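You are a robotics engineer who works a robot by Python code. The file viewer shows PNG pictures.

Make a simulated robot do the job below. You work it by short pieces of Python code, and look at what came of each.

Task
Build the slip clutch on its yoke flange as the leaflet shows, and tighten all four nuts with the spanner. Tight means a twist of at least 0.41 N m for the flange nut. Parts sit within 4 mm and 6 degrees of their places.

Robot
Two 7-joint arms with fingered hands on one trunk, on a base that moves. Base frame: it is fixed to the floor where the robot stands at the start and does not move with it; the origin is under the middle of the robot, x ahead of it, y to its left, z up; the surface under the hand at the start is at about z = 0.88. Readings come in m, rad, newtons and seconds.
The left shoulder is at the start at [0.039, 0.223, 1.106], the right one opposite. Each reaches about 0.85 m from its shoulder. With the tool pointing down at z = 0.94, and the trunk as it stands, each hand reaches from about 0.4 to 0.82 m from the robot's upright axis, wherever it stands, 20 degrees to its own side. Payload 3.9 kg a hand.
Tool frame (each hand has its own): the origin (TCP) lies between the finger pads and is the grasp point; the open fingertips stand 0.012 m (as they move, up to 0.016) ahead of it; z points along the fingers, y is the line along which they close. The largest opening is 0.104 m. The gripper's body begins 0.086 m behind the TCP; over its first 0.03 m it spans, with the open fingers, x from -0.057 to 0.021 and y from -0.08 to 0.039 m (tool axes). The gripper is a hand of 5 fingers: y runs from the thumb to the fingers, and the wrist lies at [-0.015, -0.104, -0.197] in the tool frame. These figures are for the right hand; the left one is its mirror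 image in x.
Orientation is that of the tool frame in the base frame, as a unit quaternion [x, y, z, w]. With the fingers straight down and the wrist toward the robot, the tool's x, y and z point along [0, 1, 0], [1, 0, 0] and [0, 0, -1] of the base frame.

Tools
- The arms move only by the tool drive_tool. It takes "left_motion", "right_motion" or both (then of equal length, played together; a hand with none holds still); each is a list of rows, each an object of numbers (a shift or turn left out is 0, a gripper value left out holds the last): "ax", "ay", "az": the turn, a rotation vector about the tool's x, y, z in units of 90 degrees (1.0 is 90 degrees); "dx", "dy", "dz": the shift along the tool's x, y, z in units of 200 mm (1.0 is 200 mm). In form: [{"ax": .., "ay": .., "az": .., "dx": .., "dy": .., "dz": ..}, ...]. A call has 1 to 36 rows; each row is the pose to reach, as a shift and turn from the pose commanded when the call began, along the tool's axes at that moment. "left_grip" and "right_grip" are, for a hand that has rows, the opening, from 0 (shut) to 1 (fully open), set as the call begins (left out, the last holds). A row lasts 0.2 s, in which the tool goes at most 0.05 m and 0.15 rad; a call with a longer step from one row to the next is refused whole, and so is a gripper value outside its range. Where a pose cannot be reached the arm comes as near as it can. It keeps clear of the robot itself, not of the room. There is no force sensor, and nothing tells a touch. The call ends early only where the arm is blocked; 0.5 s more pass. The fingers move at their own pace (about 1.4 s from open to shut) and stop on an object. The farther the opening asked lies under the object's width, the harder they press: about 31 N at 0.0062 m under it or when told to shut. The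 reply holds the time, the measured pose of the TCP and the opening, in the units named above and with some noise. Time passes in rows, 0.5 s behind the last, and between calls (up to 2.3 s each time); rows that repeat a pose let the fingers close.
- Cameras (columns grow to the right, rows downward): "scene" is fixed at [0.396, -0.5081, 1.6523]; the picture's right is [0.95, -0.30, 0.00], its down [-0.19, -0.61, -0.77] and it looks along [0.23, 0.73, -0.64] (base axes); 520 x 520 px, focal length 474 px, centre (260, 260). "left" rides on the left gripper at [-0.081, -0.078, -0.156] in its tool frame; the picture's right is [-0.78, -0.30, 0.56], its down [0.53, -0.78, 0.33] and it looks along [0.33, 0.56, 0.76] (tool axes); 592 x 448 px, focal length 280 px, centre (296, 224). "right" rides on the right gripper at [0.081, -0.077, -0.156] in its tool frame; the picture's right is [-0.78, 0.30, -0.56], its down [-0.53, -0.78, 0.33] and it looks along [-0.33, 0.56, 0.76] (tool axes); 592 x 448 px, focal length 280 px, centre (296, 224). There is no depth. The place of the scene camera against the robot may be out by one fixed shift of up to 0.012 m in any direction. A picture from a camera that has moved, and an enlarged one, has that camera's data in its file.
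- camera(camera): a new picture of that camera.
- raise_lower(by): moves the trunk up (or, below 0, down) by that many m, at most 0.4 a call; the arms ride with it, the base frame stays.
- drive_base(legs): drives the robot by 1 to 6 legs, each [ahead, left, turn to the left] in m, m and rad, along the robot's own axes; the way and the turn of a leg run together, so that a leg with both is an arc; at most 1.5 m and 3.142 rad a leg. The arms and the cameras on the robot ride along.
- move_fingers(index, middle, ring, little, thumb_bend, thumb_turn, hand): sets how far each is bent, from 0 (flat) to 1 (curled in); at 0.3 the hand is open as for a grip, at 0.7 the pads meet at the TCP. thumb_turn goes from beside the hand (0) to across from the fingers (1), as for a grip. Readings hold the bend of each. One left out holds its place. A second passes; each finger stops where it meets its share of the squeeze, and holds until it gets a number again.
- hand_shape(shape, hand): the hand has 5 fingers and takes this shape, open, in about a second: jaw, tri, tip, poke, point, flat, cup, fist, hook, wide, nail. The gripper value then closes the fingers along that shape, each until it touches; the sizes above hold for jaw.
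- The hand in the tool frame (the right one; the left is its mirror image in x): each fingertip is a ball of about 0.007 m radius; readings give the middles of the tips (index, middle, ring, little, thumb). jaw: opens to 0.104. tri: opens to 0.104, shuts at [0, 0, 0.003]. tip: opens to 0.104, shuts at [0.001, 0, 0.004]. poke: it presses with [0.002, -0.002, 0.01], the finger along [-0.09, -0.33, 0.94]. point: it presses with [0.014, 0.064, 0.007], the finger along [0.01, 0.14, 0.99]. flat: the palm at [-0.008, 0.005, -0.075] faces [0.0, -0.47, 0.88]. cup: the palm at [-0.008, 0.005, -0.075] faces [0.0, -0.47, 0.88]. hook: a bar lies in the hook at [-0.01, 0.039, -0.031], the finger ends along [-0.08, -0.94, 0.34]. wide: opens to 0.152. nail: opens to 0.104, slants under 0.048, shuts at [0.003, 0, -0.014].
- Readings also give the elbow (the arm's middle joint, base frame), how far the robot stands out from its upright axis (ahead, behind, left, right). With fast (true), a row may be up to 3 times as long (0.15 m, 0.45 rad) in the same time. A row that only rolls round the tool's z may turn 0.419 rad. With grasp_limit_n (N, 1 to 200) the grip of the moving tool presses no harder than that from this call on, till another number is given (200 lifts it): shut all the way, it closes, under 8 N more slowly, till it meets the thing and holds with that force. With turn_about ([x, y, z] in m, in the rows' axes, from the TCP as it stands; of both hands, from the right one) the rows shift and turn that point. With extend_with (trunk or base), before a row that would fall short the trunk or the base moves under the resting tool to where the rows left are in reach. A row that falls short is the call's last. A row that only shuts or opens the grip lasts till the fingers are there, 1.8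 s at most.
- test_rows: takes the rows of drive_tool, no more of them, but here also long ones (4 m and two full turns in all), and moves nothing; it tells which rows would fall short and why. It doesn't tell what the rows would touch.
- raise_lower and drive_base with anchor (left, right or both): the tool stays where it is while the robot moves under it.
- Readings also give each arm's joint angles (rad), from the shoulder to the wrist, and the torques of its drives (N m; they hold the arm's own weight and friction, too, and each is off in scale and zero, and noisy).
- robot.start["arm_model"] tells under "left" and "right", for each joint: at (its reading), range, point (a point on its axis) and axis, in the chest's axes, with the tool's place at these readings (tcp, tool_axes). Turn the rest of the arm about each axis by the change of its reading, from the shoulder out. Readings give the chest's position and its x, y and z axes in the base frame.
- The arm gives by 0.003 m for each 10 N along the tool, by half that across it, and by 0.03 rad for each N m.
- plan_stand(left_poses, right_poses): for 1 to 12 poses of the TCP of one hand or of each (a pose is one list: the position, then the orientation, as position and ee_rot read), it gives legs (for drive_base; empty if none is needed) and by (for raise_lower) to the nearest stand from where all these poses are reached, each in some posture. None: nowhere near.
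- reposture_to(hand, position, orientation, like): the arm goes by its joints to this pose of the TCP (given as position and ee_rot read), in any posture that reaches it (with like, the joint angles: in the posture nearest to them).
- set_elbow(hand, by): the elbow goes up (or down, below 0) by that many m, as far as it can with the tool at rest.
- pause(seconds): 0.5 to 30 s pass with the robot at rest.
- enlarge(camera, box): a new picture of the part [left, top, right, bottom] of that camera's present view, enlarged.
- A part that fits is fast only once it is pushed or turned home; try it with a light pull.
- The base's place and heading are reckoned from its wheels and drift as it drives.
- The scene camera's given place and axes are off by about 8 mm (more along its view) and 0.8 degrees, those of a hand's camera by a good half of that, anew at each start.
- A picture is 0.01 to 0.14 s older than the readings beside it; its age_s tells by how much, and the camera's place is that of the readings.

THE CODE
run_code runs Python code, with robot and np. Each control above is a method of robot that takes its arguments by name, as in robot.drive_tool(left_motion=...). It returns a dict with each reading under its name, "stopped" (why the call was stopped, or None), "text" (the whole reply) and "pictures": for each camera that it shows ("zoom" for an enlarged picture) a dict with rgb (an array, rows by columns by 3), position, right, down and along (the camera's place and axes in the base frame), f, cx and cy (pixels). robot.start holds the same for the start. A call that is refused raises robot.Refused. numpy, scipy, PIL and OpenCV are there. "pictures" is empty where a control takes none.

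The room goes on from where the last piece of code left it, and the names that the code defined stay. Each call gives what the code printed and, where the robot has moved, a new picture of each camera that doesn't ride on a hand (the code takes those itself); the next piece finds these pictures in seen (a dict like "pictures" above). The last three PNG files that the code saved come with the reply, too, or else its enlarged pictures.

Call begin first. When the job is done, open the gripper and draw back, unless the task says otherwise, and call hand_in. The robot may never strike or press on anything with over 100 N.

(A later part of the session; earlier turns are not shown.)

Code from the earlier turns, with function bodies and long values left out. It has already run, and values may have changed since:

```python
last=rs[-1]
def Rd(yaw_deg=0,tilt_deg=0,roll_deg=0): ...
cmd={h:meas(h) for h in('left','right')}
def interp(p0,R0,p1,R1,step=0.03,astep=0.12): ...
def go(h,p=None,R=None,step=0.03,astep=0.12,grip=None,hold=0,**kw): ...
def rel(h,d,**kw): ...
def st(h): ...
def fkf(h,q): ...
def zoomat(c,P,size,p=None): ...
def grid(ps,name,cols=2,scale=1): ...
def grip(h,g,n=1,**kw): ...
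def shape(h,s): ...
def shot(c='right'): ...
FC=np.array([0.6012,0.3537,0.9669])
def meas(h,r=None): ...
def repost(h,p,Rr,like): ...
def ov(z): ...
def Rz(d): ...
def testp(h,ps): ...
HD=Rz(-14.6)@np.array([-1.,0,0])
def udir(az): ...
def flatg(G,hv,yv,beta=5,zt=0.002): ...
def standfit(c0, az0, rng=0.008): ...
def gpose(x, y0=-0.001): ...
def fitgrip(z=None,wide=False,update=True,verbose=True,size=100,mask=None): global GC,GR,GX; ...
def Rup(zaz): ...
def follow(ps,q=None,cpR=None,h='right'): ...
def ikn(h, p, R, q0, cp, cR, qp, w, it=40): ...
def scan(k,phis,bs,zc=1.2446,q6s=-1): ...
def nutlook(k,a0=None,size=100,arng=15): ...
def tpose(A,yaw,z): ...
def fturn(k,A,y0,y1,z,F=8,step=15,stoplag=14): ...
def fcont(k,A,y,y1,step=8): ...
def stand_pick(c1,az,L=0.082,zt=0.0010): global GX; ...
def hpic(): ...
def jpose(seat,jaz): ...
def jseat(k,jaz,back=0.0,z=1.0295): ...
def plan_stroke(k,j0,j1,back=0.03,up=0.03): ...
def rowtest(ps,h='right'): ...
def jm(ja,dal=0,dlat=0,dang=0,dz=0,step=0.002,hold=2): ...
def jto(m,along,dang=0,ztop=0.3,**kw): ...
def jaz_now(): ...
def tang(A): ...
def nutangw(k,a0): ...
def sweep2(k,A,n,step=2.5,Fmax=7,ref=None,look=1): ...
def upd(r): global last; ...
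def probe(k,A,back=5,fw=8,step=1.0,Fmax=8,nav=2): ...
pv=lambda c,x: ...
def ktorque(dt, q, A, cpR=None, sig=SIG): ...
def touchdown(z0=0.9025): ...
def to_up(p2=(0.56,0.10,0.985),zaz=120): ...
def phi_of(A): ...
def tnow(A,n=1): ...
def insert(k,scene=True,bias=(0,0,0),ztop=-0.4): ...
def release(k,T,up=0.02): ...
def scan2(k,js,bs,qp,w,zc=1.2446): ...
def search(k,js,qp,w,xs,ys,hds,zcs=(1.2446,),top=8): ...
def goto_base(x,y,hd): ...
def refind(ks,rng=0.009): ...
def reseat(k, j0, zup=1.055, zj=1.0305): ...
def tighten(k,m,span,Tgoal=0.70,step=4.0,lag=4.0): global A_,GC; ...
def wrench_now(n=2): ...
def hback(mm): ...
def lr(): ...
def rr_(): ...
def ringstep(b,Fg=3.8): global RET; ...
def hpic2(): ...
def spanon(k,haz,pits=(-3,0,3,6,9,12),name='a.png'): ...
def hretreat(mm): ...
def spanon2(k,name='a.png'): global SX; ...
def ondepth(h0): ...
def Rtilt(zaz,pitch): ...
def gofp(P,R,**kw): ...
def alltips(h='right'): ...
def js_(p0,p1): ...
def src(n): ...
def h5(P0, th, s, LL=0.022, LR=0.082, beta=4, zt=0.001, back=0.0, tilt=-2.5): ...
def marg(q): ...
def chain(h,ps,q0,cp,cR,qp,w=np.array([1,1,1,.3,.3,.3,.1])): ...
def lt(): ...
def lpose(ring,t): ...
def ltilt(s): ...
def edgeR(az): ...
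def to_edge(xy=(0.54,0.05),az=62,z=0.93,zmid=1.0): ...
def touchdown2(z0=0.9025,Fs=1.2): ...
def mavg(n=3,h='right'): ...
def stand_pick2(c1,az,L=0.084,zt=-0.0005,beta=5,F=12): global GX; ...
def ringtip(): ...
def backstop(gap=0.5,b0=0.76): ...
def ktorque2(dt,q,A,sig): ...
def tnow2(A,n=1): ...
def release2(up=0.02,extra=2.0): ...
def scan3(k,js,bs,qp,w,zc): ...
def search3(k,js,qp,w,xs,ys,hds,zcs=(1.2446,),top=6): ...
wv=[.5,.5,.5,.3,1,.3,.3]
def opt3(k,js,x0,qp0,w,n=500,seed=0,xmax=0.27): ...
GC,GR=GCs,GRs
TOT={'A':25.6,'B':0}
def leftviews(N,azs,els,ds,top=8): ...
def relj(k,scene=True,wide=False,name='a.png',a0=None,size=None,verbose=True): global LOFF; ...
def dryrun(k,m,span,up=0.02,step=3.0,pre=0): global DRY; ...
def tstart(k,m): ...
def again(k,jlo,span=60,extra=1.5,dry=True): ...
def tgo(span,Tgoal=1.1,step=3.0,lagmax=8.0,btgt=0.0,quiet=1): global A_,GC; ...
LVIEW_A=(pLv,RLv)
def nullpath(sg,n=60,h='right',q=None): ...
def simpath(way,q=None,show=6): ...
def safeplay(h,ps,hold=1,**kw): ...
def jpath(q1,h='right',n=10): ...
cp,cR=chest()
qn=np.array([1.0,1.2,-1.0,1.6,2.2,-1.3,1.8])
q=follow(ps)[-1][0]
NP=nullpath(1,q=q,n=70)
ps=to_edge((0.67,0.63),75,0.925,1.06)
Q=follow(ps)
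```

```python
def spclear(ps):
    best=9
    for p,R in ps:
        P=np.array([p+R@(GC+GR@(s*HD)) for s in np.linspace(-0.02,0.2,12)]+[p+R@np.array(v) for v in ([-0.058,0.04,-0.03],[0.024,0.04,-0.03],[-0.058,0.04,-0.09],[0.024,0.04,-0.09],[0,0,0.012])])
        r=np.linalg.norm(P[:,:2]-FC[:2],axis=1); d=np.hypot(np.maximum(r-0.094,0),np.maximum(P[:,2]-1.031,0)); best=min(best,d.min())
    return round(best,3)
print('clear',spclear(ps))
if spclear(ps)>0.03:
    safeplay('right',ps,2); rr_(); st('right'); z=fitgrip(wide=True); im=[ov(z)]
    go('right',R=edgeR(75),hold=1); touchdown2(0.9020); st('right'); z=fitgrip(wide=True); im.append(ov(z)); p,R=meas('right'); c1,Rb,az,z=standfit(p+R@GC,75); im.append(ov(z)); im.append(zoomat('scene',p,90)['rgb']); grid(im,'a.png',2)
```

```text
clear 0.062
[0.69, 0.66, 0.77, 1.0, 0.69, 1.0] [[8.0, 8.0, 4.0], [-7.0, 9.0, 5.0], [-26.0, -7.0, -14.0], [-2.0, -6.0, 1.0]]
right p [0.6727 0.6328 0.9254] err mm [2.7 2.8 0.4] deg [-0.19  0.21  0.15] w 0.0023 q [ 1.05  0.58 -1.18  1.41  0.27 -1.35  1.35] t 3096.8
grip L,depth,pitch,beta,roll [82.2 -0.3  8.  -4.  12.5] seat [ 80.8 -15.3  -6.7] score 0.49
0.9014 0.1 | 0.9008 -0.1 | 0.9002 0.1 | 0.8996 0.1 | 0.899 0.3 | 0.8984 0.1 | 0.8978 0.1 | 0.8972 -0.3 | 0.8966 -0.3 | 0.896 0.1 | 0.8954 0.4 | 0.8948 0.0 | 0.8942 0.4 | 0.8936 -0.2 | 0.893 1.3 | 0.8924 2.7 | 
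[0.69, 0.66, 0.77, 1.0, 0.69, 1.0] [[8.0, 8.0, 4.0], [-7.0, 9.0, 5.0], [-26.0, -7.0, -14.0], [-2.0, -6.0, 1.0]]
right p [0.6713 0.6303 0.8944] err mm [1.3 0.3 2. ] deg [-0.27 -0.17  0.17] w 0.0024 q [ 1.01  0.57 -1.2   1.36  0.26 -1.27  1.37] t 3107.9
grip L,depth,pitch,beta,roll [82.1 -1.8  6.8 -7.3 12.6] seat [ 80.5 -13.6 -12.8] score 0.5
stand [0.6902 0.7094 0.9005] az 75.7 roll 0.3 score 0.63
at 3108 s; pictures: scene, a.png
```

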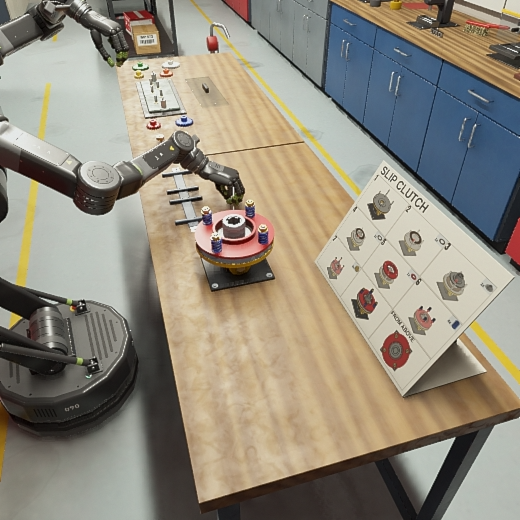

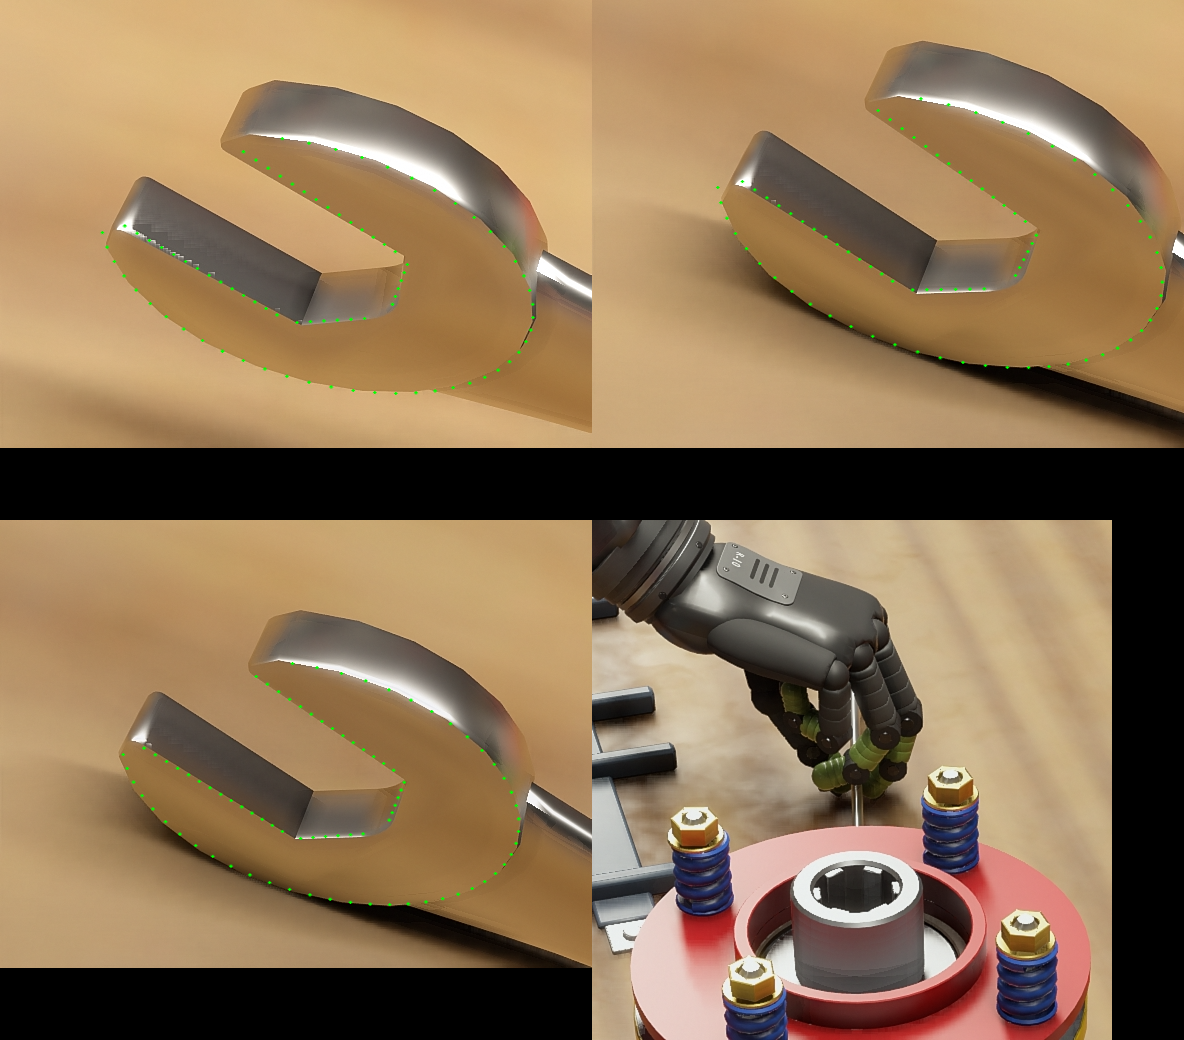

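```python
def letgo(c1,az):
    rel('right',[0,0,0.0018],hold=1)
    grip('right',0.13,3); rr_(); c1,Rb,az,z=standfit(c1,az,0.004); im=[ov(z)]
    rel('right',[0,0,0.03],step=0.005,hold=1); shape('right','tri'); grip('right',0.3,2); rr_()
    hv=udir(az)+[0,0,0.0055/0.186]; hv/=np.linalg.norm(hv); yv=udir(az-90); pG,RG=flatg(c1+0.003*yv-0.084*hv,hv,yv,beta=4,zt=0)
    go('right',pG+[0,0,0.028],RG,step=0.008,astep=0.06,hold=2)
    c2,Rb,az2,z=standfit(c1,az,0.005); im.append(ov(z)); im.append(zoomat('scene',pG,90)['rgb']); grid(im,'b.png',3); return c2,az2
c2,az2=letgo(c1,az)
```

```text
[0.64, 0.64, 0.93, 0.97, 0.66, 1.0] [[9.0, 14.0, 5.0], [-10.0, 15.0, 4.0], [-26.0, -9.0, -52.0], [-0.0, -12.0, 4.0]]
stand [0.6897 0.7094 0.9005] az 75.7 roll 0.4 score 0.6
[0.58, 0.58, 0.95, 0.96, 0.57, 1.0] [[9.0, 22.0, 4.0], [-9.0, 23.0, 4.0], [-25.0, -6.0, -55.0], [0.0, -25.0, 3.0]]
stand [0.6913 0.7102 0.9005] az 75.9 roll 0.3 score 0.66
at 3117 s; pictures: scene, b.png
```

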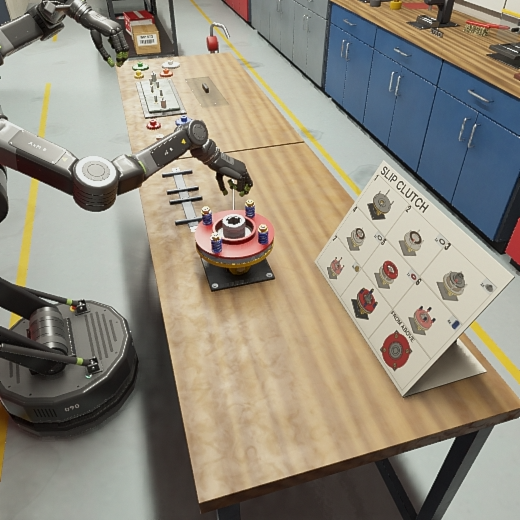

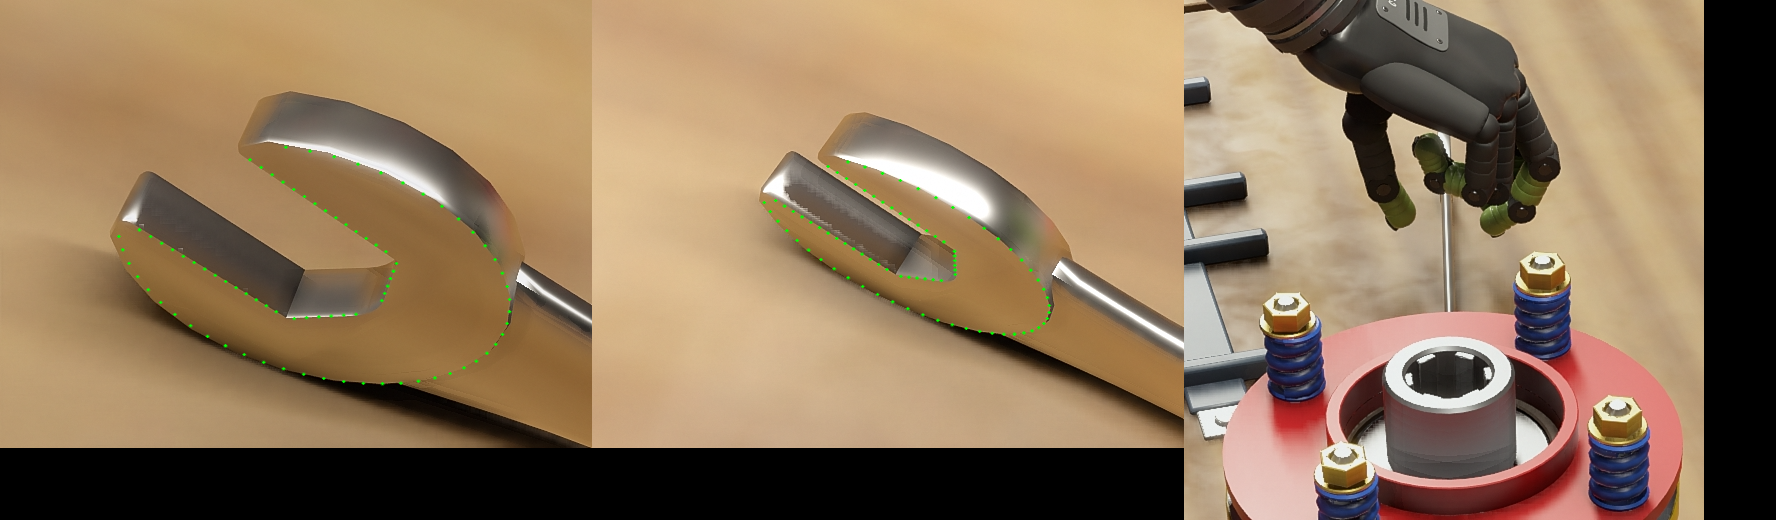

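```python
stand_pick2(c2,az2,L=0.084,zt=-0.0005,beta=4)
def setring(b=0.785):
    prev=None
    for i in range(14):
        upd(robot.move_fingers(hand='right',ring=b)); t=ringtip()
        if prev is not None and np.abs(t-prev).max()<0.4 and last['right_bend'][2]<b+0.02: break
        prev=t
    print('calls',i+1,end=' '); rr_(); fitgrip(wide=True)
setring(0.785)
```

```text
miss [1.2 1.  0.1]
tips [ 8.8 12.7  3.5] [-8.5 12.5  3.3] [ -0.2 -14.5   3.2] w 0.0128 [0.66, 0.66, 0.95, 0.96, 0.65, 1.0]
tips [9.1 7.  4.4] [-8.8  6.7  4.9] [-0.6 -8.7  1.4] w 0.0039 [0.7, 0.7, 1.0, 1.0, 0.68, 1.0]
tips [9.1 7.  4.4] [-8.8  6.7  4.9] [-0.6 -8.7  1.4] w 0.0039 [0.7, 0.7, 1.0, 1.0, 0.68, 1.0]
tips [7.9 7.  4.3] [-8.4  7.   2.7] [-0.6 -8.7  1.4] w 0.0036 [0.7, 0.7, 1.0, 1.0, 0.68, 1.0]
grip L,depth,pitch,beta,roll [82.2  1.2 -0.8  3.4  2.4] seat [82.1 -2.8  6. ] score 0.65
calls 10 [0.7, 0.7, 0.78, 1.0, 0.68, 1.0] [[8.0, 7.0, 4.0], [-8.0, 7.0, 3.0], [-25.0, -9.0, -16.0], [-1.0, -9.0, 1.0]]
grip L,depth,pitch,beta,roll [82.3  1.4 -0.7  3.1  2.6] seat [82.2 -2.9  5.7] score 0.65
at 3136 s; pictures: scene, a.png
```

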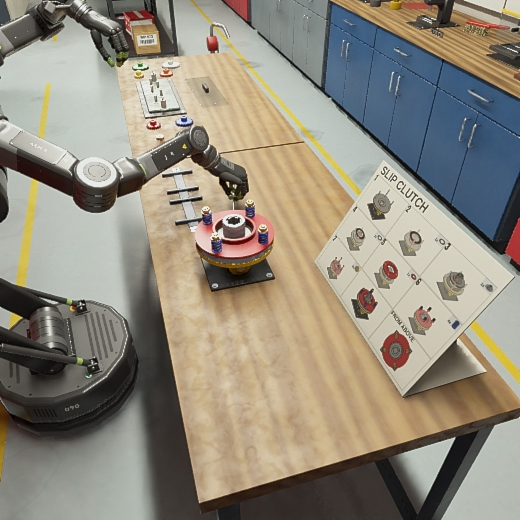

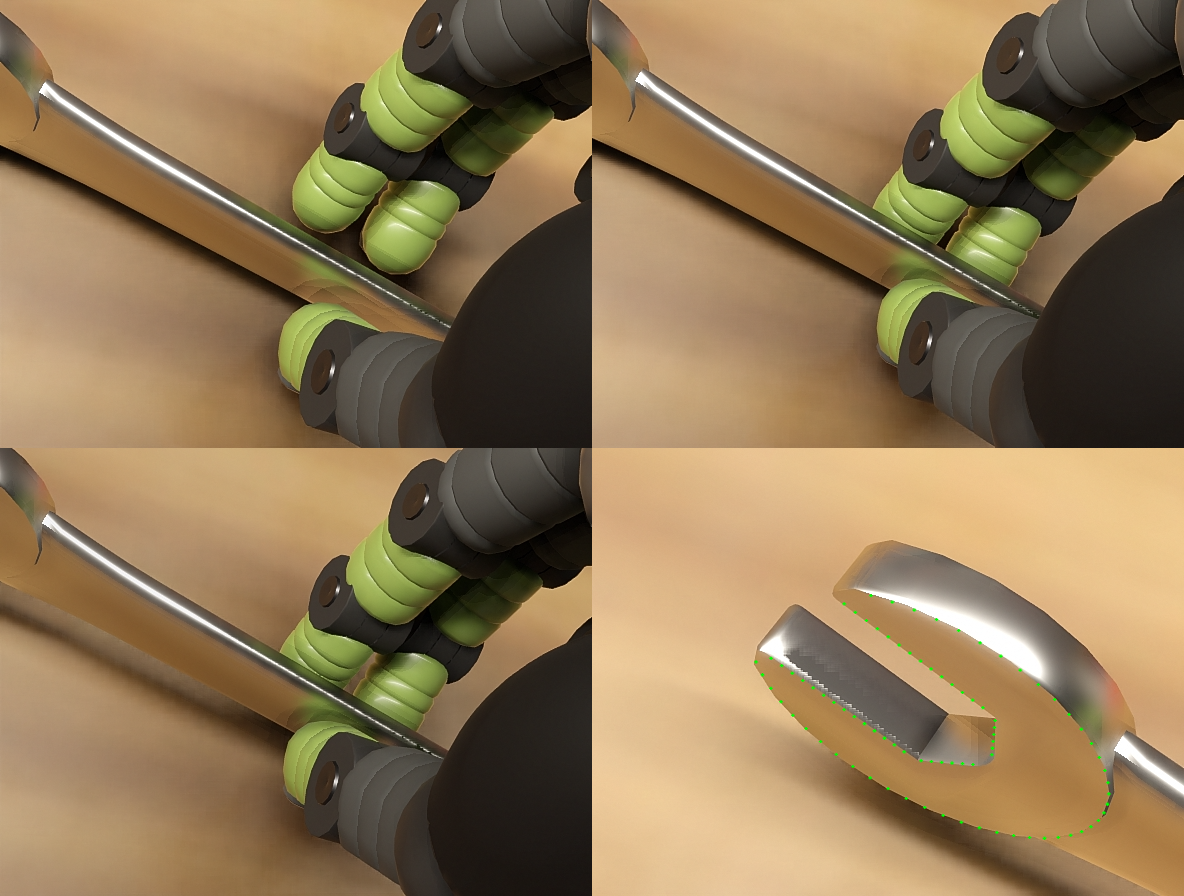

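```python
p0,R0=cmd['right']; pa,Ra=jpose(jseat('A',343,0.04,1.07),343)
ps=simpath([(np.r_[p0[:2],1.04],R0),((0.52,0.62,1.09),Rup(85)),((0.44,0.52,1.09),Rup(85)),(pa,Ra)],show=8); print(spclear(ps[:-6]),testp('right',ps))
if spclear(ps[:-6])>0.02:
    safeplay('right',ps,2); st('right'); rr_(); fitgrip(wide=True)
    ps=interp(*cmd['left'],*LVIEW_A,0.03,0.1); safeplay('left',ps); st('left')
```

```text
[0.673 0.628 0.924] [ 1.08  0.65 -1.1   1.32  0.67 -1.16  1.04] True
   [0.673 0.628 1.04 ] [ 1.26  0.67 -1.05  1.39  0.79 -1.38  0.97] True
   [0.636 0.626 1.052] [ 1.24  0.7  -0.9   1.35  1.05 -1.55  1.17] True
   [0.599 0.624 1.064] [ 1.15  0.77 -0.75  1.34  1.31 -1.65  1.43] True
   [0.562 0.622 1.076] [ 0.99  0.86 -0.58  1.41  1.59 -1.65  1.74] True
   [0.525 0.62  1.088] [ 0.71  0.98 -0.4   1.56  1.89 -1.5   2.05] True
   [0.458 0.542 1.09 ] [ 0.27  1.28 -0.12  1.66  2.17 -1.43  1.9 ] True
   [0.428 0.437 1.069] [-0.17  1.36  0.26  1.45  2.24 -1.57  1.61] True
   [0.427 0.423 1.066] [-0.18  1.36  0.26  1.41  2.24 -1.6   1.58] True
0.067 every row is in reach
right p [0.4293 0.4236 1.0663] err mm [2.7 0.7 0.2] deg [-0.13 -0.2   0.26] w 0.0027 q [-0.1   1.37  0.18  1.39  2.23 -1.6   1.57] t 3150.5
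[0.7, 0.7, 0.78, 1.0, 0.68, 1.0] [[8.0, 7.0, 4.0], [-8.0, 7.0, 3.0], [-25.0, -10.0, -17.0], [1.0, -8.0, 2.0]]
grip L,depth,pitch,beta,roll [82.4  0.8 -1.4  2.7  4.8] seat [82.3 -1.9  4.5] score 0.73
left p [0.5506 0.6882 1.1393] err mm [-0.3  0.7 -0.1] deg [ 0.12  0.07 -0.15] w 0.0098 q [ 1.25 -0.02 -0.89  0.96  1.98 -1.06 -1.06] t 3153.7
at 3154 s; pictures: scene, 5463_zoom.png
```

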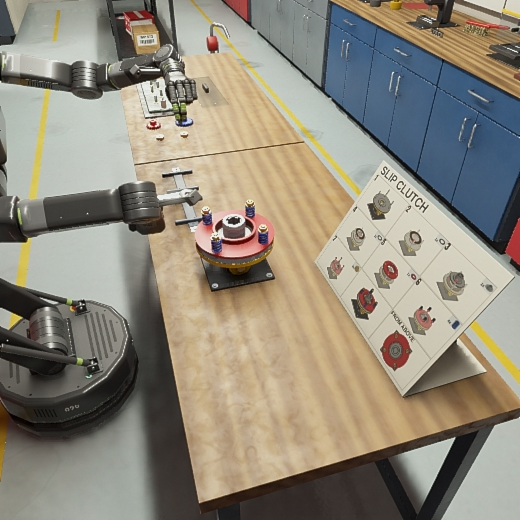

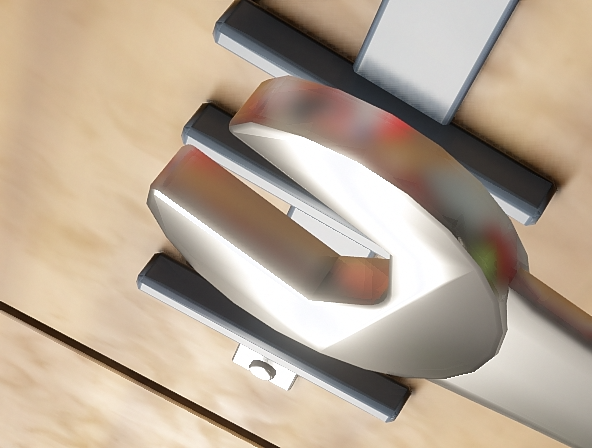

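```python
reseat('A',343); print(last['right_elbow']); print(rowtest(plan_stroke('A',343,283,up=0.0))[:300])
for sg in (1,-1):
    print(sg)
    for q_,e in nullpath(sg,n=30)[::4]: print('  ',q_.round(2),e.round(3))
m=relj('A',wide=True)
```

```text
right p [0.4377 0.4209 1.0273] err mm [1.  0.3 0.7] deg [-0.25  0.08 -0.36] w 0.0027 q [ 0.02  1.35  0.    1.36  2.19 -1.55  1.51] t 3157.0
[0.1028, 0.2918, 1.1649]
every row is in reach
right fingertips at the last pose, as now bent (base frame): [[0.507, 0.503, 1.019], [0.499, 0.518, 1.019], [0.476, 0.526, 1.037], [0.421, 0.513, 1.037], [0.503, 0.511, 1.034]]
1
   [ 0.02  1.32  0.04  1.36  2.15 -1.58  1.53] [0.107 0.29  1.153]
   [ 0.08  1.17  0.19  1.36  1.97 -1.72  1.61] [0.113 0.305 1.112]
   [ 0.16  1.03  0.31  1.36  1.79 -1.88  1.66] [0.126 0.326 1.074]
   [ 0.24  0.91  0.41  1.36  1.64 -2.01  1.68] [0.142 0.348 1.049]
-1
   [ 0.02  1.39 -0.04  1.36  2.23 -1.52  1.49] [0.108 0.285 1.173]
   [ 0.13  1.48 -0.27  1.36  2.36 -1.45  1.42] [0.11  0.282 1.201]
   [ 0.32  1.51 -0.52  1.36  2.41 -1.42  1.39] [0.113 0.281 1.212]
   [ 0.53  1.53 -0.75  1.36  2.43 -1.41  1.38] [0.114 0.281 1.217]
   [ 0.75  1.53 -0.99  1.36  2.45 -1.4   1.37] [0.114 0.281 1.22 ]
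   [ 0.97  1.54 -1.22  1.36  2.46 -1.39  1.36] [0.115 0.281 1.223]
   [ 1.19  1.54 -1.45  1.36  2.47 -1.39  1.35] [0.116 0.281 1.225]
   [ 1.42  1.54 -1.68  1.36  2.48 -1.38  1.35] [0.116 0.281 1.227]
grip L,depth,pitch,beta,roll [82.7 -0.1 -1.9  4.1  4.7] seat [82.6 -1.3  5.6] score 0.67
 wrist: along 29.4 lat -6.2 jaw top rel nut top 1.0 | jaw az -15.7 nut 43.2 dang -1.0 normal [0.014 0.003 1.   ] nut [0.547  0.4054 1.0292]
 both : along 28.7 lat -2.8 jaw top rel nut top 2.9 | 2nd jaw az -14.8 nut 43.5 miss 0.2 ray angle 126
at 3157 s; pictures: scene, a.png
```

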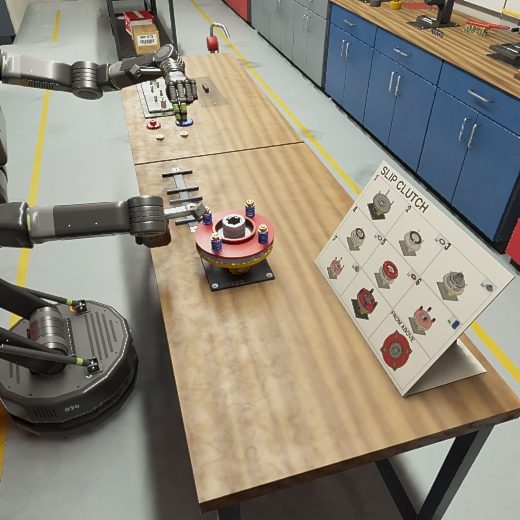

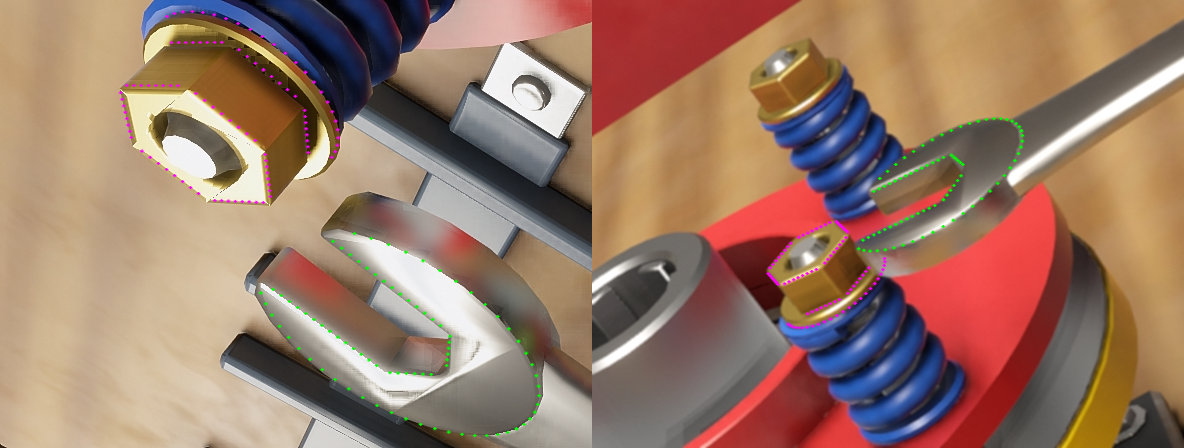

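```python
upd(robot.set_elbow(hand='right',by=0.048)); st('right')
m=relj('A',wide=True); dryrun('A',m,60); m=insert('A',scene=True); print(m); rr_()
```

```text
right p [0.4391 0.4208 1.0279] err mm [2.4 0.2 1.3] deg [-0.09  0.16 -0.12] w 0.0027 q [ 0.22  1.48 -0.39  1.35  2.38 -1.44  1.4 ] t 3158.2
grip L,depth,pitch,beta,roll [81.4  1.8 -1.4  3.9  5.4] seat [81.3 -1.9  7.1] score 0.67
 wrist: along 30.1 lat -6.2 jaw top rel nut top 1.9 | jaw az -15.6 nut 41.9 dang -2.5 normal [ 0.007 -0.012  1.   ] nut [0.548  0.407  1.0292]
 both : along 30.5 lat -8.1 jaw top rel nut top 0.9 | 2nd jaw az -12.8 nut 43.3 miss 0.2 ray angle 126
dry -180.1 -240.1 resid [0.34 0.33 0.23 0.2  0.05 0.05 0.03] q [ 0.46  1.34 -0.4   1.19  2.2  -1.61  1.48] [-0.26  2.08 -0.4   2.12  2.54  0.13  2.38] max dq 0.12 at -231.0
grip L,depth,pitch,beta,roll [82.   0.9 -1.5  2.5  4.9] seat [81.9 -1.8  4.2] score 0.68
 wrist: along 29.8 lat -6.5 jaw top rel nut top 0.1 | jaw az -16.9 nut 42.2 dang -1.0 normal [ 0.004 -0.007  1.   ] nut [0.5468 0.4058 1.0292]
 both : along 29.0 lat -3.2 jaw top rel nut top 2.1 | 2nd jaw az -10.7 nut 43.0 miss 0.5 ray angle 126
grip L,depth,pitch,beta,roll [83.   1.6 -1.   2.   5. ] seat [83.  -2.5  4.3] score 0.64
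 wrist: along 21.9 lat -1.3 jaw top rel nut top -1.1 | jaw az -17.9 nut 41.5 dang -0.6 normal [-0.005 -0.004  1.   ] nut [0.548  0.4059 1.0292]
 both : along 21.5 lat 0.2 jaw top rel nut top -0.1 | 2nd jaw az -16.7 nut 42.7 miss 0.6 ray angle 126
grip L,depth,pitch,beta,roll [82.6  1.6 -1.2  1.3  4.3] seat [82.6 -2.3  3.2] score 0.66
 wrist: along 13.5 lat -0.3 jaw top rel nut top -0.2 | jaw az -18.7 nut 40.2 dang -1.0 normal [-0.004  0.008  1.   ] nut [0.5478 0.4052 1.0292]
 both : along 13.2 lat 0.6 jaw top rel nut top 0.3 | 2nd jaw az -16.0 nut 42.5 miss 0.4 ray angle 126
  push 0.1
grip L,depth,pitch,beta,roll [85.3 -1.2 -0.8  4.   4.9] seat [85.1 -2.8  4.5] score 0.65
 wrist: along 6.6 lat -0.8 jaw top rel nut top -1.2 | jaw az -16.0 nut 41.0 dang -3.0 normal [-0.007 -0.001  1.   ] nut [0.5493 0.4067 1.0292]
 both : along 6.4 lat -0.3 jaw top rel nut top -0.8 | 2nd jaw az -17.8 nut 42.1 miss 0.4 ray angle 126
  push 0.2
grip L,depth,pitch,beta,roll [82.3  0.3 -1.3  3.5  5.2] seat [82.2 -2.1  5.1] score 0.71
 wrist: along 1.7 lat -1.3 jaw top rel nut top -1.0 | jaw az -16.3 nut 43.1 dang -0.6 normal [ 0.002 -0.01   1.   ] nut [0.5474 0.4083 1.0292]
 both : along 1.3 lat 0.1 jaw top rel nut top -0.1 | 2nd jaw az -15.2 nut 41.8 miss 0.4 ray angle 126
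  push 0.4
[np.float64(1.2755107804335515), np.float64(0.1360378177265932), np.float64(-0.13119273592406858), np.float64(-16.32510995661716), np.float64(43.104684118592274)]
[0.7, 0.7, 0.78, 1.0, 0.68, 1.0] [[8.0, 7.0, 4.0], [-8.0, 7.0, 3.0], [-25.0, -10.0, -17.0], [1.0, -8.0, 2.0]]
at 3191 s; pictures: scene, t.png, a.png
```

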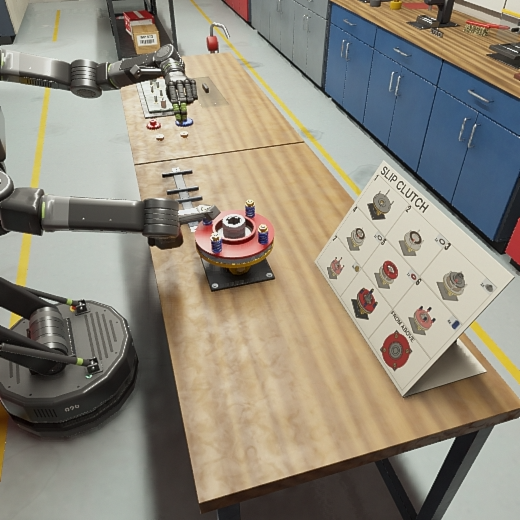

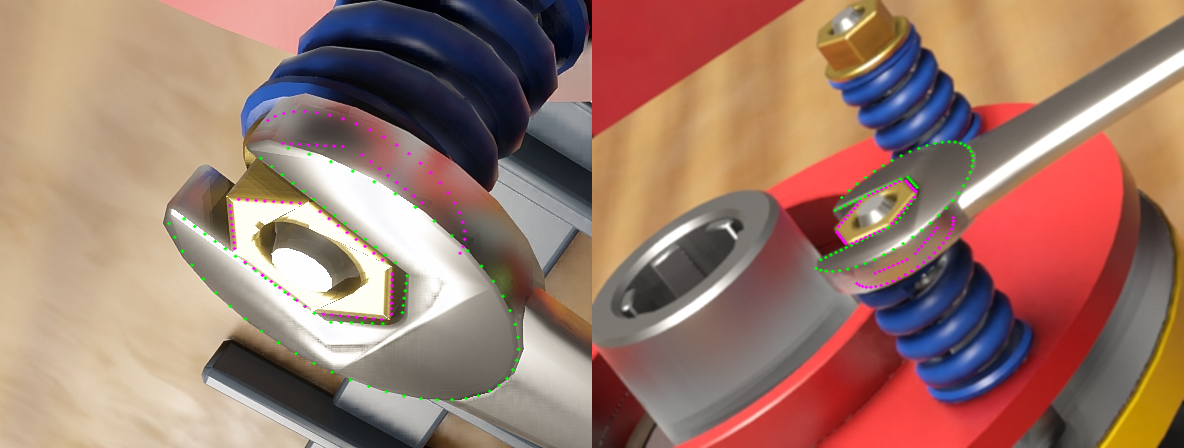

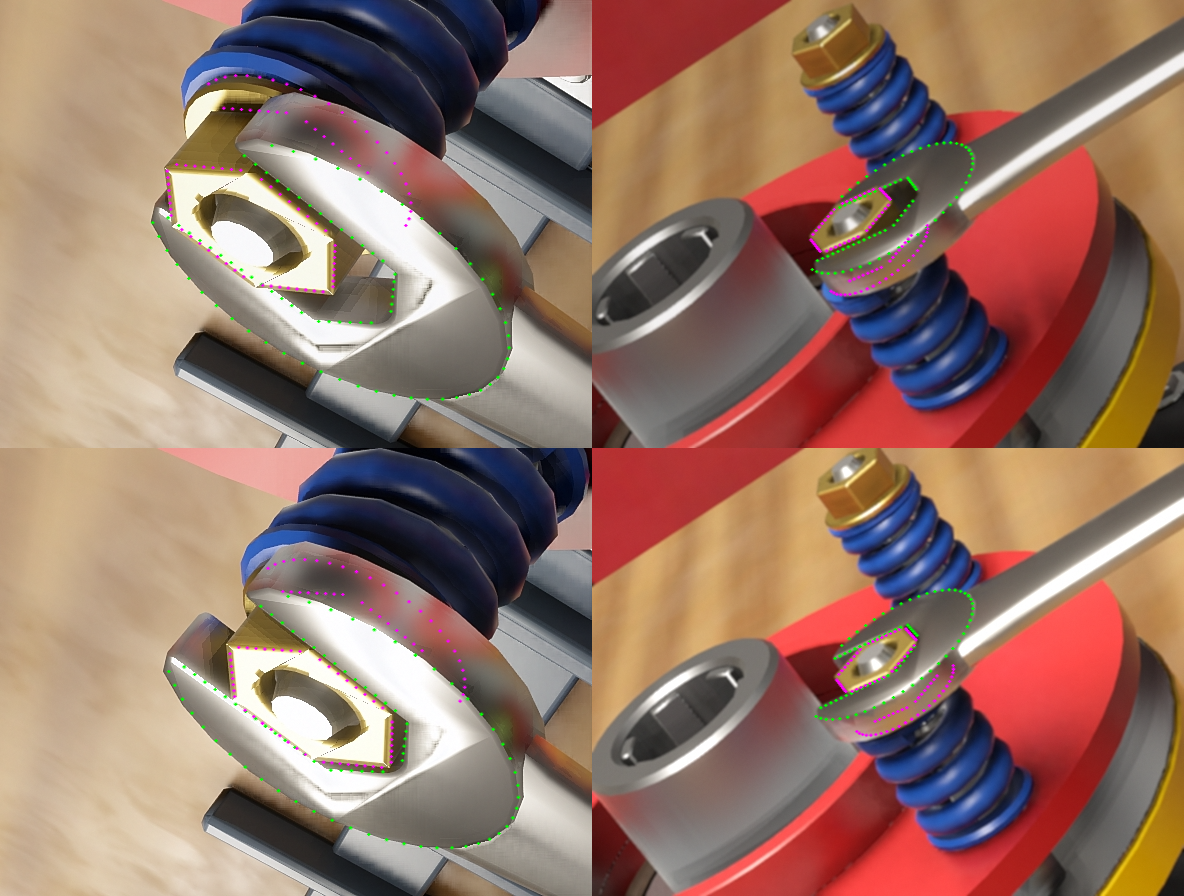

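```python
m[4]=42.8; tstart('A',m); T=tgo(65,1.1,3.0,btgt=2.5,quiet=2)
```

```text
3 nut -0.7 (0.56) T 0.15+-0.09 F 0.4 w [ 1.5 -0.9 -0.9] 0.03 def 1.1 lag 0.0 db 0.0 dr 0.0 grip [83.   1.2 -1.   2.8  4.7] ring [-10. -17.] y [ 7.  7. -8.]
6 nut -1.6 (0.56) T 0.47+-0.09 F 4.2 w [ 5.4 -0.7 -0.9] 0.03 def 2.9 lag 1.5 db 0.0 dr 0.0 grip [82.3  0.4 -1.2  3.2  5.1] ring [-10. -17.] y [ 7.  7. -8.]
9 nut -3.8 (0.57) T 0.58+-0.09 F 4.4 w [ 7.1 -2.5 -1.9] 0.01 def 1.3 lag 2.7 db 0.0 dr 0.0 grip [83.1  0.3  0.   0.7  4.8] ring [-10. -17.] y [ 7.  7. -8.]
12 nut -7.0 (0.58) T 0.47+-0.08 F 4.1 w [ 6.2 -2.7 -1.3] -0.03 def 2.4 lag 2.0 db 0.0 dr 0.1 grip [81.5  0.8 -0.2  2.   4.8] ring [-10. -17.] y [ 7.  7. -8.]
15 nut -8.5 (0.59) T 0.70+-0.08 F 4.9 w [ 7.8 -1.6 -2.2] 0.07 def 3.2 lag 2.0 db 0.0 dr 0.3 grip [84.4  0.2 -0.4  2.1  4.6] ring [-10. -17.] y [ 7.  7. -8.]
18 nut -10.7 (0.58) T 0.71+-0.08 F 5.5 w [ 8.2 -2.  -1.6] 0.04 def 4.8 lag 2.6 db 0.0 dr 0.3 grip [83.   0.4  0.2  3.5  5. ] ring [-10. -17.] y [ 7.  7. -8.]
21 nut -14.0 (0.59) T 0.72+-0.08 F 6.6 w [ 8.3 -1.3 -1.1] 0.05 def 3.4 lag 3.4 db 0.0 dr 0.3 grip [81.6 -0.6 -0.4  2.9  4.9] ring [-10. -17.] y [ 7.  7. -8.]
24 nut -17.3 (0.59) T 0.62+-0.08 F 5.4 w [ 7.3 -2.1 -0.7] 0.04 def 4.2 lag 2.8 db 0.0 dr 0.3 grip [82.2 -0.6 -0.6  2.6  4.8] ring [ -9. -14.] y [ 7.  7. -8.]
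30 nut -24.6 (0.57) T 0.68+-0.08 F 4.4 w [ 6.4 -1.5 -1.1] 0.16 def 3.4 lag 2.0 db 0.0 dr 0.5 grip [83.4 -0.2  0.2  3.   4.4] ring [ -8. -16.] y [ 9.  8. -8.]
33 nut -25.8 (0.59) T 0.80+-0.08 F 5.6 w [ 7.7 -1.4 -1.1] 0.18 def 4.6 lag 2.3 db 0.0 dr 0.5 grip [81.8 -1.1 -0.2  3.6  4.5] ring [ -8. -16.] y [ 9.  8. -8.]
36 nut -28.8 (0.60) T 0.75+-0.09 F 6.5 w [ 8.  -0.6 -1.1] 0.1 def 2.9 lag 3.3 db 0.0 dr 0.5 grip [81.7  0.4  0.8  2.9  5.6] ring [ -8. -16.] y [ 9.  8. -8.]
42 nut -35.3 (0.60) T 0.75+-0.09 F 7.4 w [7.  0.9 0.5] 0.18 def 4.6 lag 2.3 db 0.0 dr 0.5 grip [82.4  0.  -0.4  3.6  5.3] ring [ -8. -16.] y [ 9.  8. -8.]
45 nut -36.2 (0.60) T 1.09+-0.10 F 11.0 w [10.   0.9  0.9] 0.26 def 6.3 lag 3.2 db 0.0 dr 0.4 grip [83.4 -0.6 -0.1  5.5  4.8] ring [ -9. -16.] y [ 9.  8. -8.]
48 nut -36.7 (0.60) T 1.67+-0.10 F 16.5 w [15.5  2.1  1.2] 0.4 def 9.9 lag 4.5 db 0.0 dr 0.2 grip [81.2 -0.2 -0.1  5.3  4.9] ring [-10. -16.] y [ 9.  8. -8.]
torque reached
END nut turned -36.7 now 6.1 T 1.67+-0.07 F 17.0 [14.96  3.04  2.17  0.45  0.    0.06]
at 3205 s; pictures: scene, b.png
```

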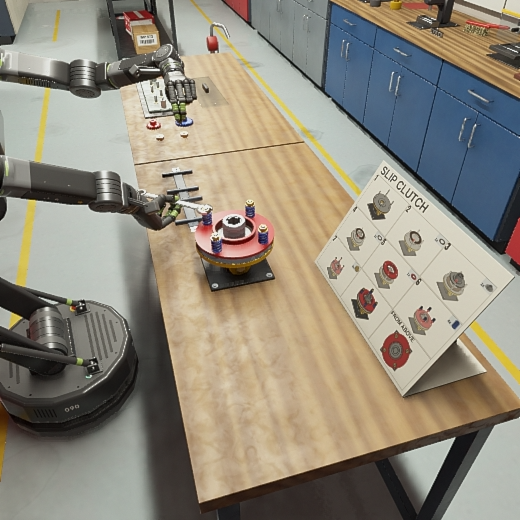

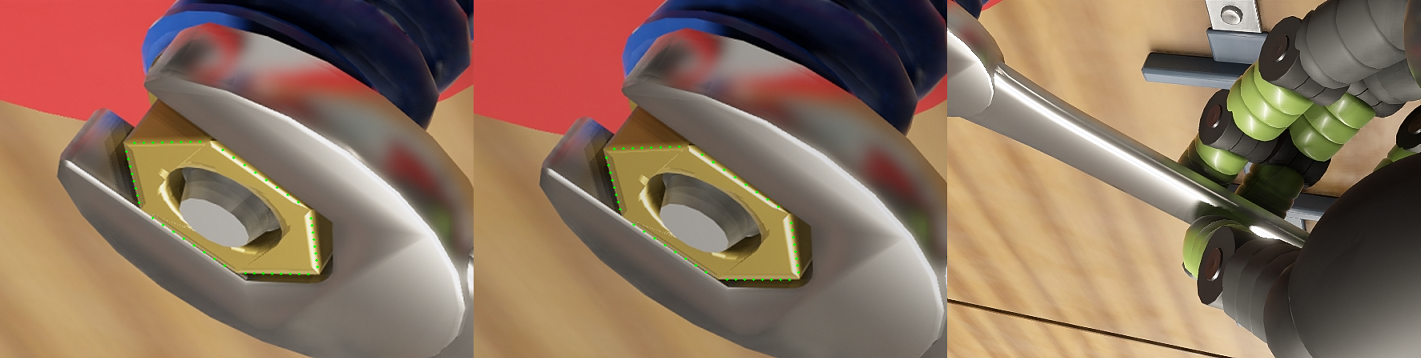

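```python
TOT['A']+=36.7
release2(0.028,extra=2.0); st('right'); rr_()
GCs,GRs=GC.copy(),GR.copy(); GC,GR=gpose(np.array([82,0,1,3,6.]))
qB=[0.6,0.5,-0.3,1.6,0,-1.5,-2.0]
for js in ([254,234,214,190],[244,224,204,180],[214,194,174,150]):
    for x0 in ((0.16,0.85,0,1.27),(0.1,0.8,20,1.27)):
        opt3('B',js,x0,qB,wv,n=500)
GC,GR=GCs,GRs
```

```text
back 8.9 err [-2.6 -1.6 -1.9]
grip L,depth,pitch,beta,roll [83.9  1.2  0.6  5.7  5.4] seat [83.5 -4.8  9.3] score 0.72
jaw az -53.4 nut -53.9 pull 1.3
[0.69, 0.69, 0.78, 1.0, 0.68, 1.0] [[9.0, 9.0, 4.0], [-10.0, 9.0, 4.0], [-25.0, -8.0, -14.0], [0.0, -8.0, 2.0]]
grip L,depth,pitch,beta,roll [82.7 -1.2 -0.1  2.3  6.6] seat [82.7 -3.9  1.8] score 0.69
nut [0.5463 0.4076 1.0292] ang 6.8 score 0.57 axis [0. 0. 1.]
right p [0.4677 0.485  1.0522] err mm [ 1.9 -0.3 -0.5] deg [-0.27  0.24 -0.34] w 0.003 q [ 0.36  1.85 -0.82  2.02  2.49 -0.38  2.01] t 3212.7
[0.69, 0.69, 0.78, 1.0, 0.68, 1.0] [[9.0, 9.0, 4.0], [-10.0, 9.0, 4.0], [-25.0, -8.0, -14.0], [0.0, -8.0, 2.0]]
B 254 190 margin 0.31 [ 0.144  0.814 -9.725  1.278]
[[ 0.45  0.48 -0.48  1.95  0.29 -1.35 -2.62]
 [ 0.4   0.53 -0.4   1.96  0.34 -1.32 -2.67]
 [ 0.61  0.45 -0.63  1.8   0.09 -1.48 -2.25]
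 [ 0.81  0.34 -0.81  1.51  0.   -1.63 -1.92]
 [ 1.04  0.17 -0.89  1.01 -0.01 -1.7  -1.62]
 [ 1.12  0.07 -0.9   0.76 -0.   -1.58 -1.62]]
B 254 190 margin 0.3 [0.07  0.792 9.204 1.279]
[[ 0.28  0.57 -0.15  1.95  0.25 -1.37 -2.6 ]
 [ 0.22  0.58 -0.04  1.97  0.29 -1.35 -2.67]
 [ 0.46  0.59 -0.34  1.8   0.06 -1.51 -2.23]
 [ 0.7   0.52 -0.53  1.51 -0.04 -1.65 -1.92]
 [ 0.97  0.39 -0.66  1.   -0.07 -1.71 -1.63]
 [ 1.08  0.31 -0.7   0.74 -0.07 -1.59 -1.63]]
B 244 180 margin 0.52 [ 0.11   0.997 27.489  1.273]
[[ 0.87  1.98 -1.56  1.95  0.36 -0.51 -1.43]
 [ 1.02  2.03 -1.7   1.92  0.41 -0.45 -1.56]
 [ 0.41  1.9  -1.14  1.85  0.52 -0.75 -1.17]
 [ 0.25  1.7  -0.78  1.64  0.73 -1.1  -1.24]
 [ 0.56  1.36 -0.72  1.23  0.62 -1.49 -1.37]
 [ 0.77  1.26 -0.84  1.05  0.57 -1.45 -1.46]]
B 244 180 margin 0.26 [ 0.078  0.828 14.553  1.275]
[[ 0.22  0.47  0.1   1.95  0.1  -1.46 -2.64]
 [ 0.16  0.44  0.22  1.99  0.13 -1.45 -2.73]
 [ 0.37  0.57 -0.11  1.78 -0.04 -1.58 -2.23]
 [ 0.62  0.57 -0.33  1.48 -0.12 -1.71 -1.91]
 [ 0.93  0.5  -0.48  0.95 -0.15 -1.75 -1.62]
 [ 1.07  0.43 -0.53  0.67 -0.16 -1.61 -1.6 ]]
B 214 150 margin 0.41 [ 0.156  0.944 43.805  1.274]
[[ 0.47  2.1  -1.47  2.06  0.49 -0.9  -0.72]
 [ 0.5   2.15 -1.57  2.1   0.4  -0.87 -0.66]
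 [ 0.49  2.02 -1.4   1.89  0.82 -1.06 -0.76]
 [ 0.63  1.88 -1.37  1.59  1.06 -1.29 -0.86]
 [ 0.6   1.69 -1.26  1.11  1.25 -1.48 -0.91]
 [ 0.37  1.59 -0.95  0.89  1.2  -1.48 -1.05]]
B 214 150 margin 0.41 [ 0.153  0.939 43.955  1.273]
[[ 0.42  2.09 -1.43  2.06  0.5  -0.9  -0.7 ]
 [ 0.46  2.14 -1.54  2.1   0.41 -0.87 -0.63]
 [ 0.42  2.02 -1.35  1.89  0.84 -1.05 -0.74]
 [ 0.55  1.87 -1.31  1.59  1.08 -1.28 -0.84]
 [ 0.52  1.69 -1.18  1.12  1.26 -1.48 -0.9 ]
 [ 0.29  1.59 -0.86  0.89  1.19 -1.49 -1.04]]
at 3213 s; pictures: scene, a.png
```

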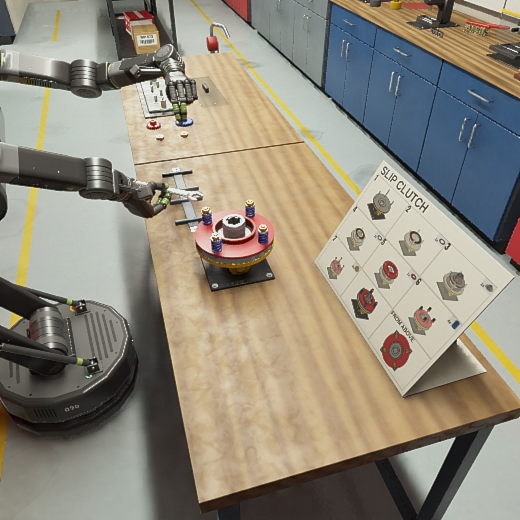

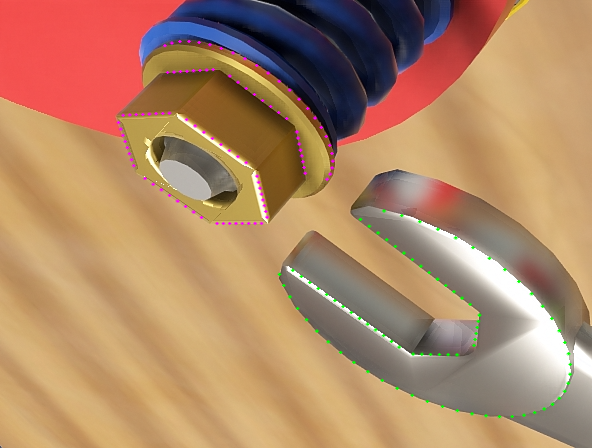

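```python
GCs,GRs=GC.copy(),GR.copy(); GC,GR=gpose(np.array([82,0,1,3,6.]))
qB2=[0.7,1.7,-1.2,1.6,0.6,-1.0,-1.3]
def opt4(k,js,x0,qp0,w,n=500,seed=0,xmax=0.08):
    rg=np.random.default_rng(seed); x=np.array(x0,float); qp=np.array(qp0,float); w=np.array(w,float)
    def ev(x,qp):
        if x[3]>1.275 or x[3]<1.0 or x[0]>xmax: return -9,None
        return scan3(k,js,x[:3],qp,w,x[3])
    b,Q=ev(x,qp)
    for i in range(n):
        s=rg.choice([1,0.4,0.15]); x2=x+s*rg.normal(size=4)*[0.05,0.05,10,0.03]; q2=qp+s*rg.normal(size=7)*0.2*(rg.random()<0.5)
        m2,Q2=ev(x2,q2)
        if m2>b: b,Q,x,qp=m2,Q2,x2,q2
    print(k,js[0],js[-1],'margin',round(b,2),x.round(3)); print(Q.round(2)); return x,Q
for x0,xm in (((0.05,0.95,25,1.27),0.06),((0.1,0.85,30,1.27),0.12)):
    opt4('B',[248,228,208,182],x0,qB2,wv,n=700,xmax=xm)
GC,GR=GCs,GRs
print(last['stands out']); grid([shot('right'),shot('left')],'a.png',2)
```

```text
B 248 182 margin 0.5 [ 0.06   0.936 33.892  1.264]
[[ 0.81  2.01 -1.52  1.99  0.36 -0.55 -1.38]
 [ 0.89  2.06 -1.62  1.96  0.35 -0.47 -1.41]
 [ 0.7   1.89 -1.34  1.88  0.56 -0.84 -1.28]
 [ 0.77  1.69 -1.22  1.67  0.71 -1.18 -1.28]
 [ 0.75  1.39 -0.94  1.21  0.7  -1.51 -1.31]
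 [ 0.83  1.28 -0.91  1.02  0.61 -1.49 -1.42]]
B 248 182 margin 0.49 [ 0.056  0.931 33.909  1.257]
[[ 0.9   2.   -1.54  1.99  0.45 -0.58 -1.49]
 [ 1.    2.06 -1.64  1.97  0.47 -0.51 -1.56]
 [ 0.66  1.89 -1.28  1.89  0.59 -0.85 -1.29]
 [ 0.7   1.68 -1.13  1.67  0.73 -1.2  -1.3 ]
 [ 0.89  1.39 -1.09  1.2   0.72 -1.51 -1.31]
 [ 1.    1.29 -1.14  1.01  0.68 -1.48 -1.4 ]]
[0.606, 0.327, 0.285, 0.61]
at 3213 s; pictures: a.png
```

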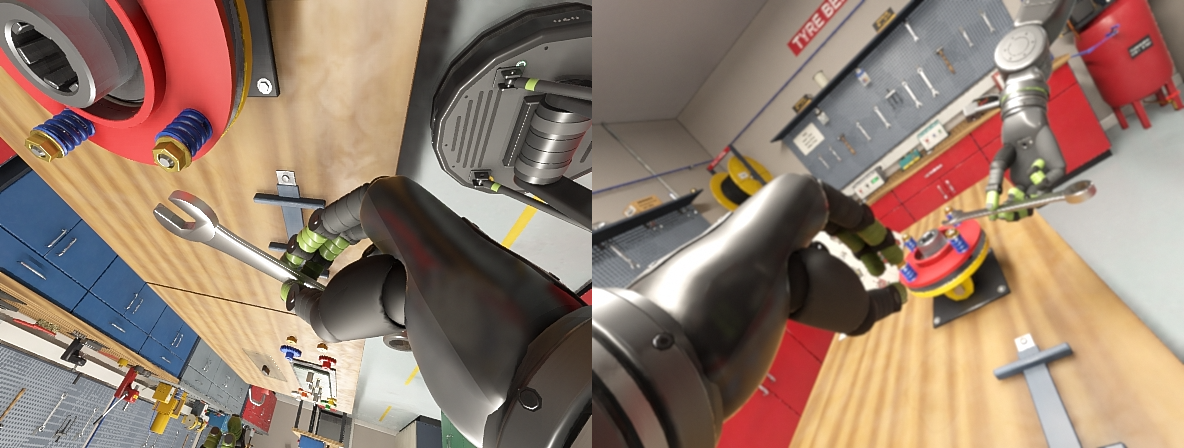

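```python
b=np.array(last['robot x, y, heading']); hd=np.degrees(b[2])
safeplay('left',interp(*cmd['left'],np.r_[b[:2],0]+Rz(hd)@[0.30,0.276,1.24],Rd(hd),0.03,0.1)); st('left')
ps=[jpose(jseat('A',j,0.033,1.062),j) for j in np.linspace(jaz_now()%360,338,8)]; safeplay('right',ps); st('right')
ps=simpath([((0.44,0.53,1.07),Rup(85)),((0.52,0.62,1.08),Rup(85)),((0.62,0.66,1.08),edgeR(75))],show=8); print(spclear(ps),testp('right',ps))
```

```text
left p [0.2886 1.133  1.2417] err mm [1.8 2.  1.7] deg [-0.16 -0.01 -0.03] w 0.0098 q [ 1.77  1.3  -0.89  2.37  1.67 -1.83  1.04] t 3217.5
right p [0.4368 0.4338 1.058 ] err mm [2.1 0.5 0.1] deg [-0.1   0.06  0.16] w 0.0027 q [ 0.5   1.62 -0.72  1.48  2.47 -1.31  1.5 ] t 3220.3
   [0.435 0.447 1.06 ] [ 0.5   1.62 -0.73  1.52  2.48 -1.28  1.51] True
   [0.458 0.55  1.072] [ 0.59  1.42 -0.67  1.66  2.34 -1.24  1.74] True
   [0.523 0.621 1.08 ] [ 0.85  1.1  -0.73  1.55  2.05 -1.32  1.96] True
   [0.546 0.631 1.08 ] [ 1.08  0.98 -0.84  1.51  1.72 -1.48  1.8 ] True
   [0.57 0.64 1.08] [ 1.24  0.88 -0.95  1.54  1.41 -1.55  1.62] True
   [0.594 0.649 1.08 ] [ 1.33  0.81 -1.09  1.61  1.11 -1.54  1.44] True
   [0.617 0.659 1.08 ] [ 1.39  0.75 -1.24  1.7   0.79 -1.49  1.29] True
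   [0.62 0.66 1.08] [ 1.39  0.75 -1.26  1.71  0.75 -1.48  1.27] True
0.034 every row is in reach
at 3220 s; pictures: scene
```

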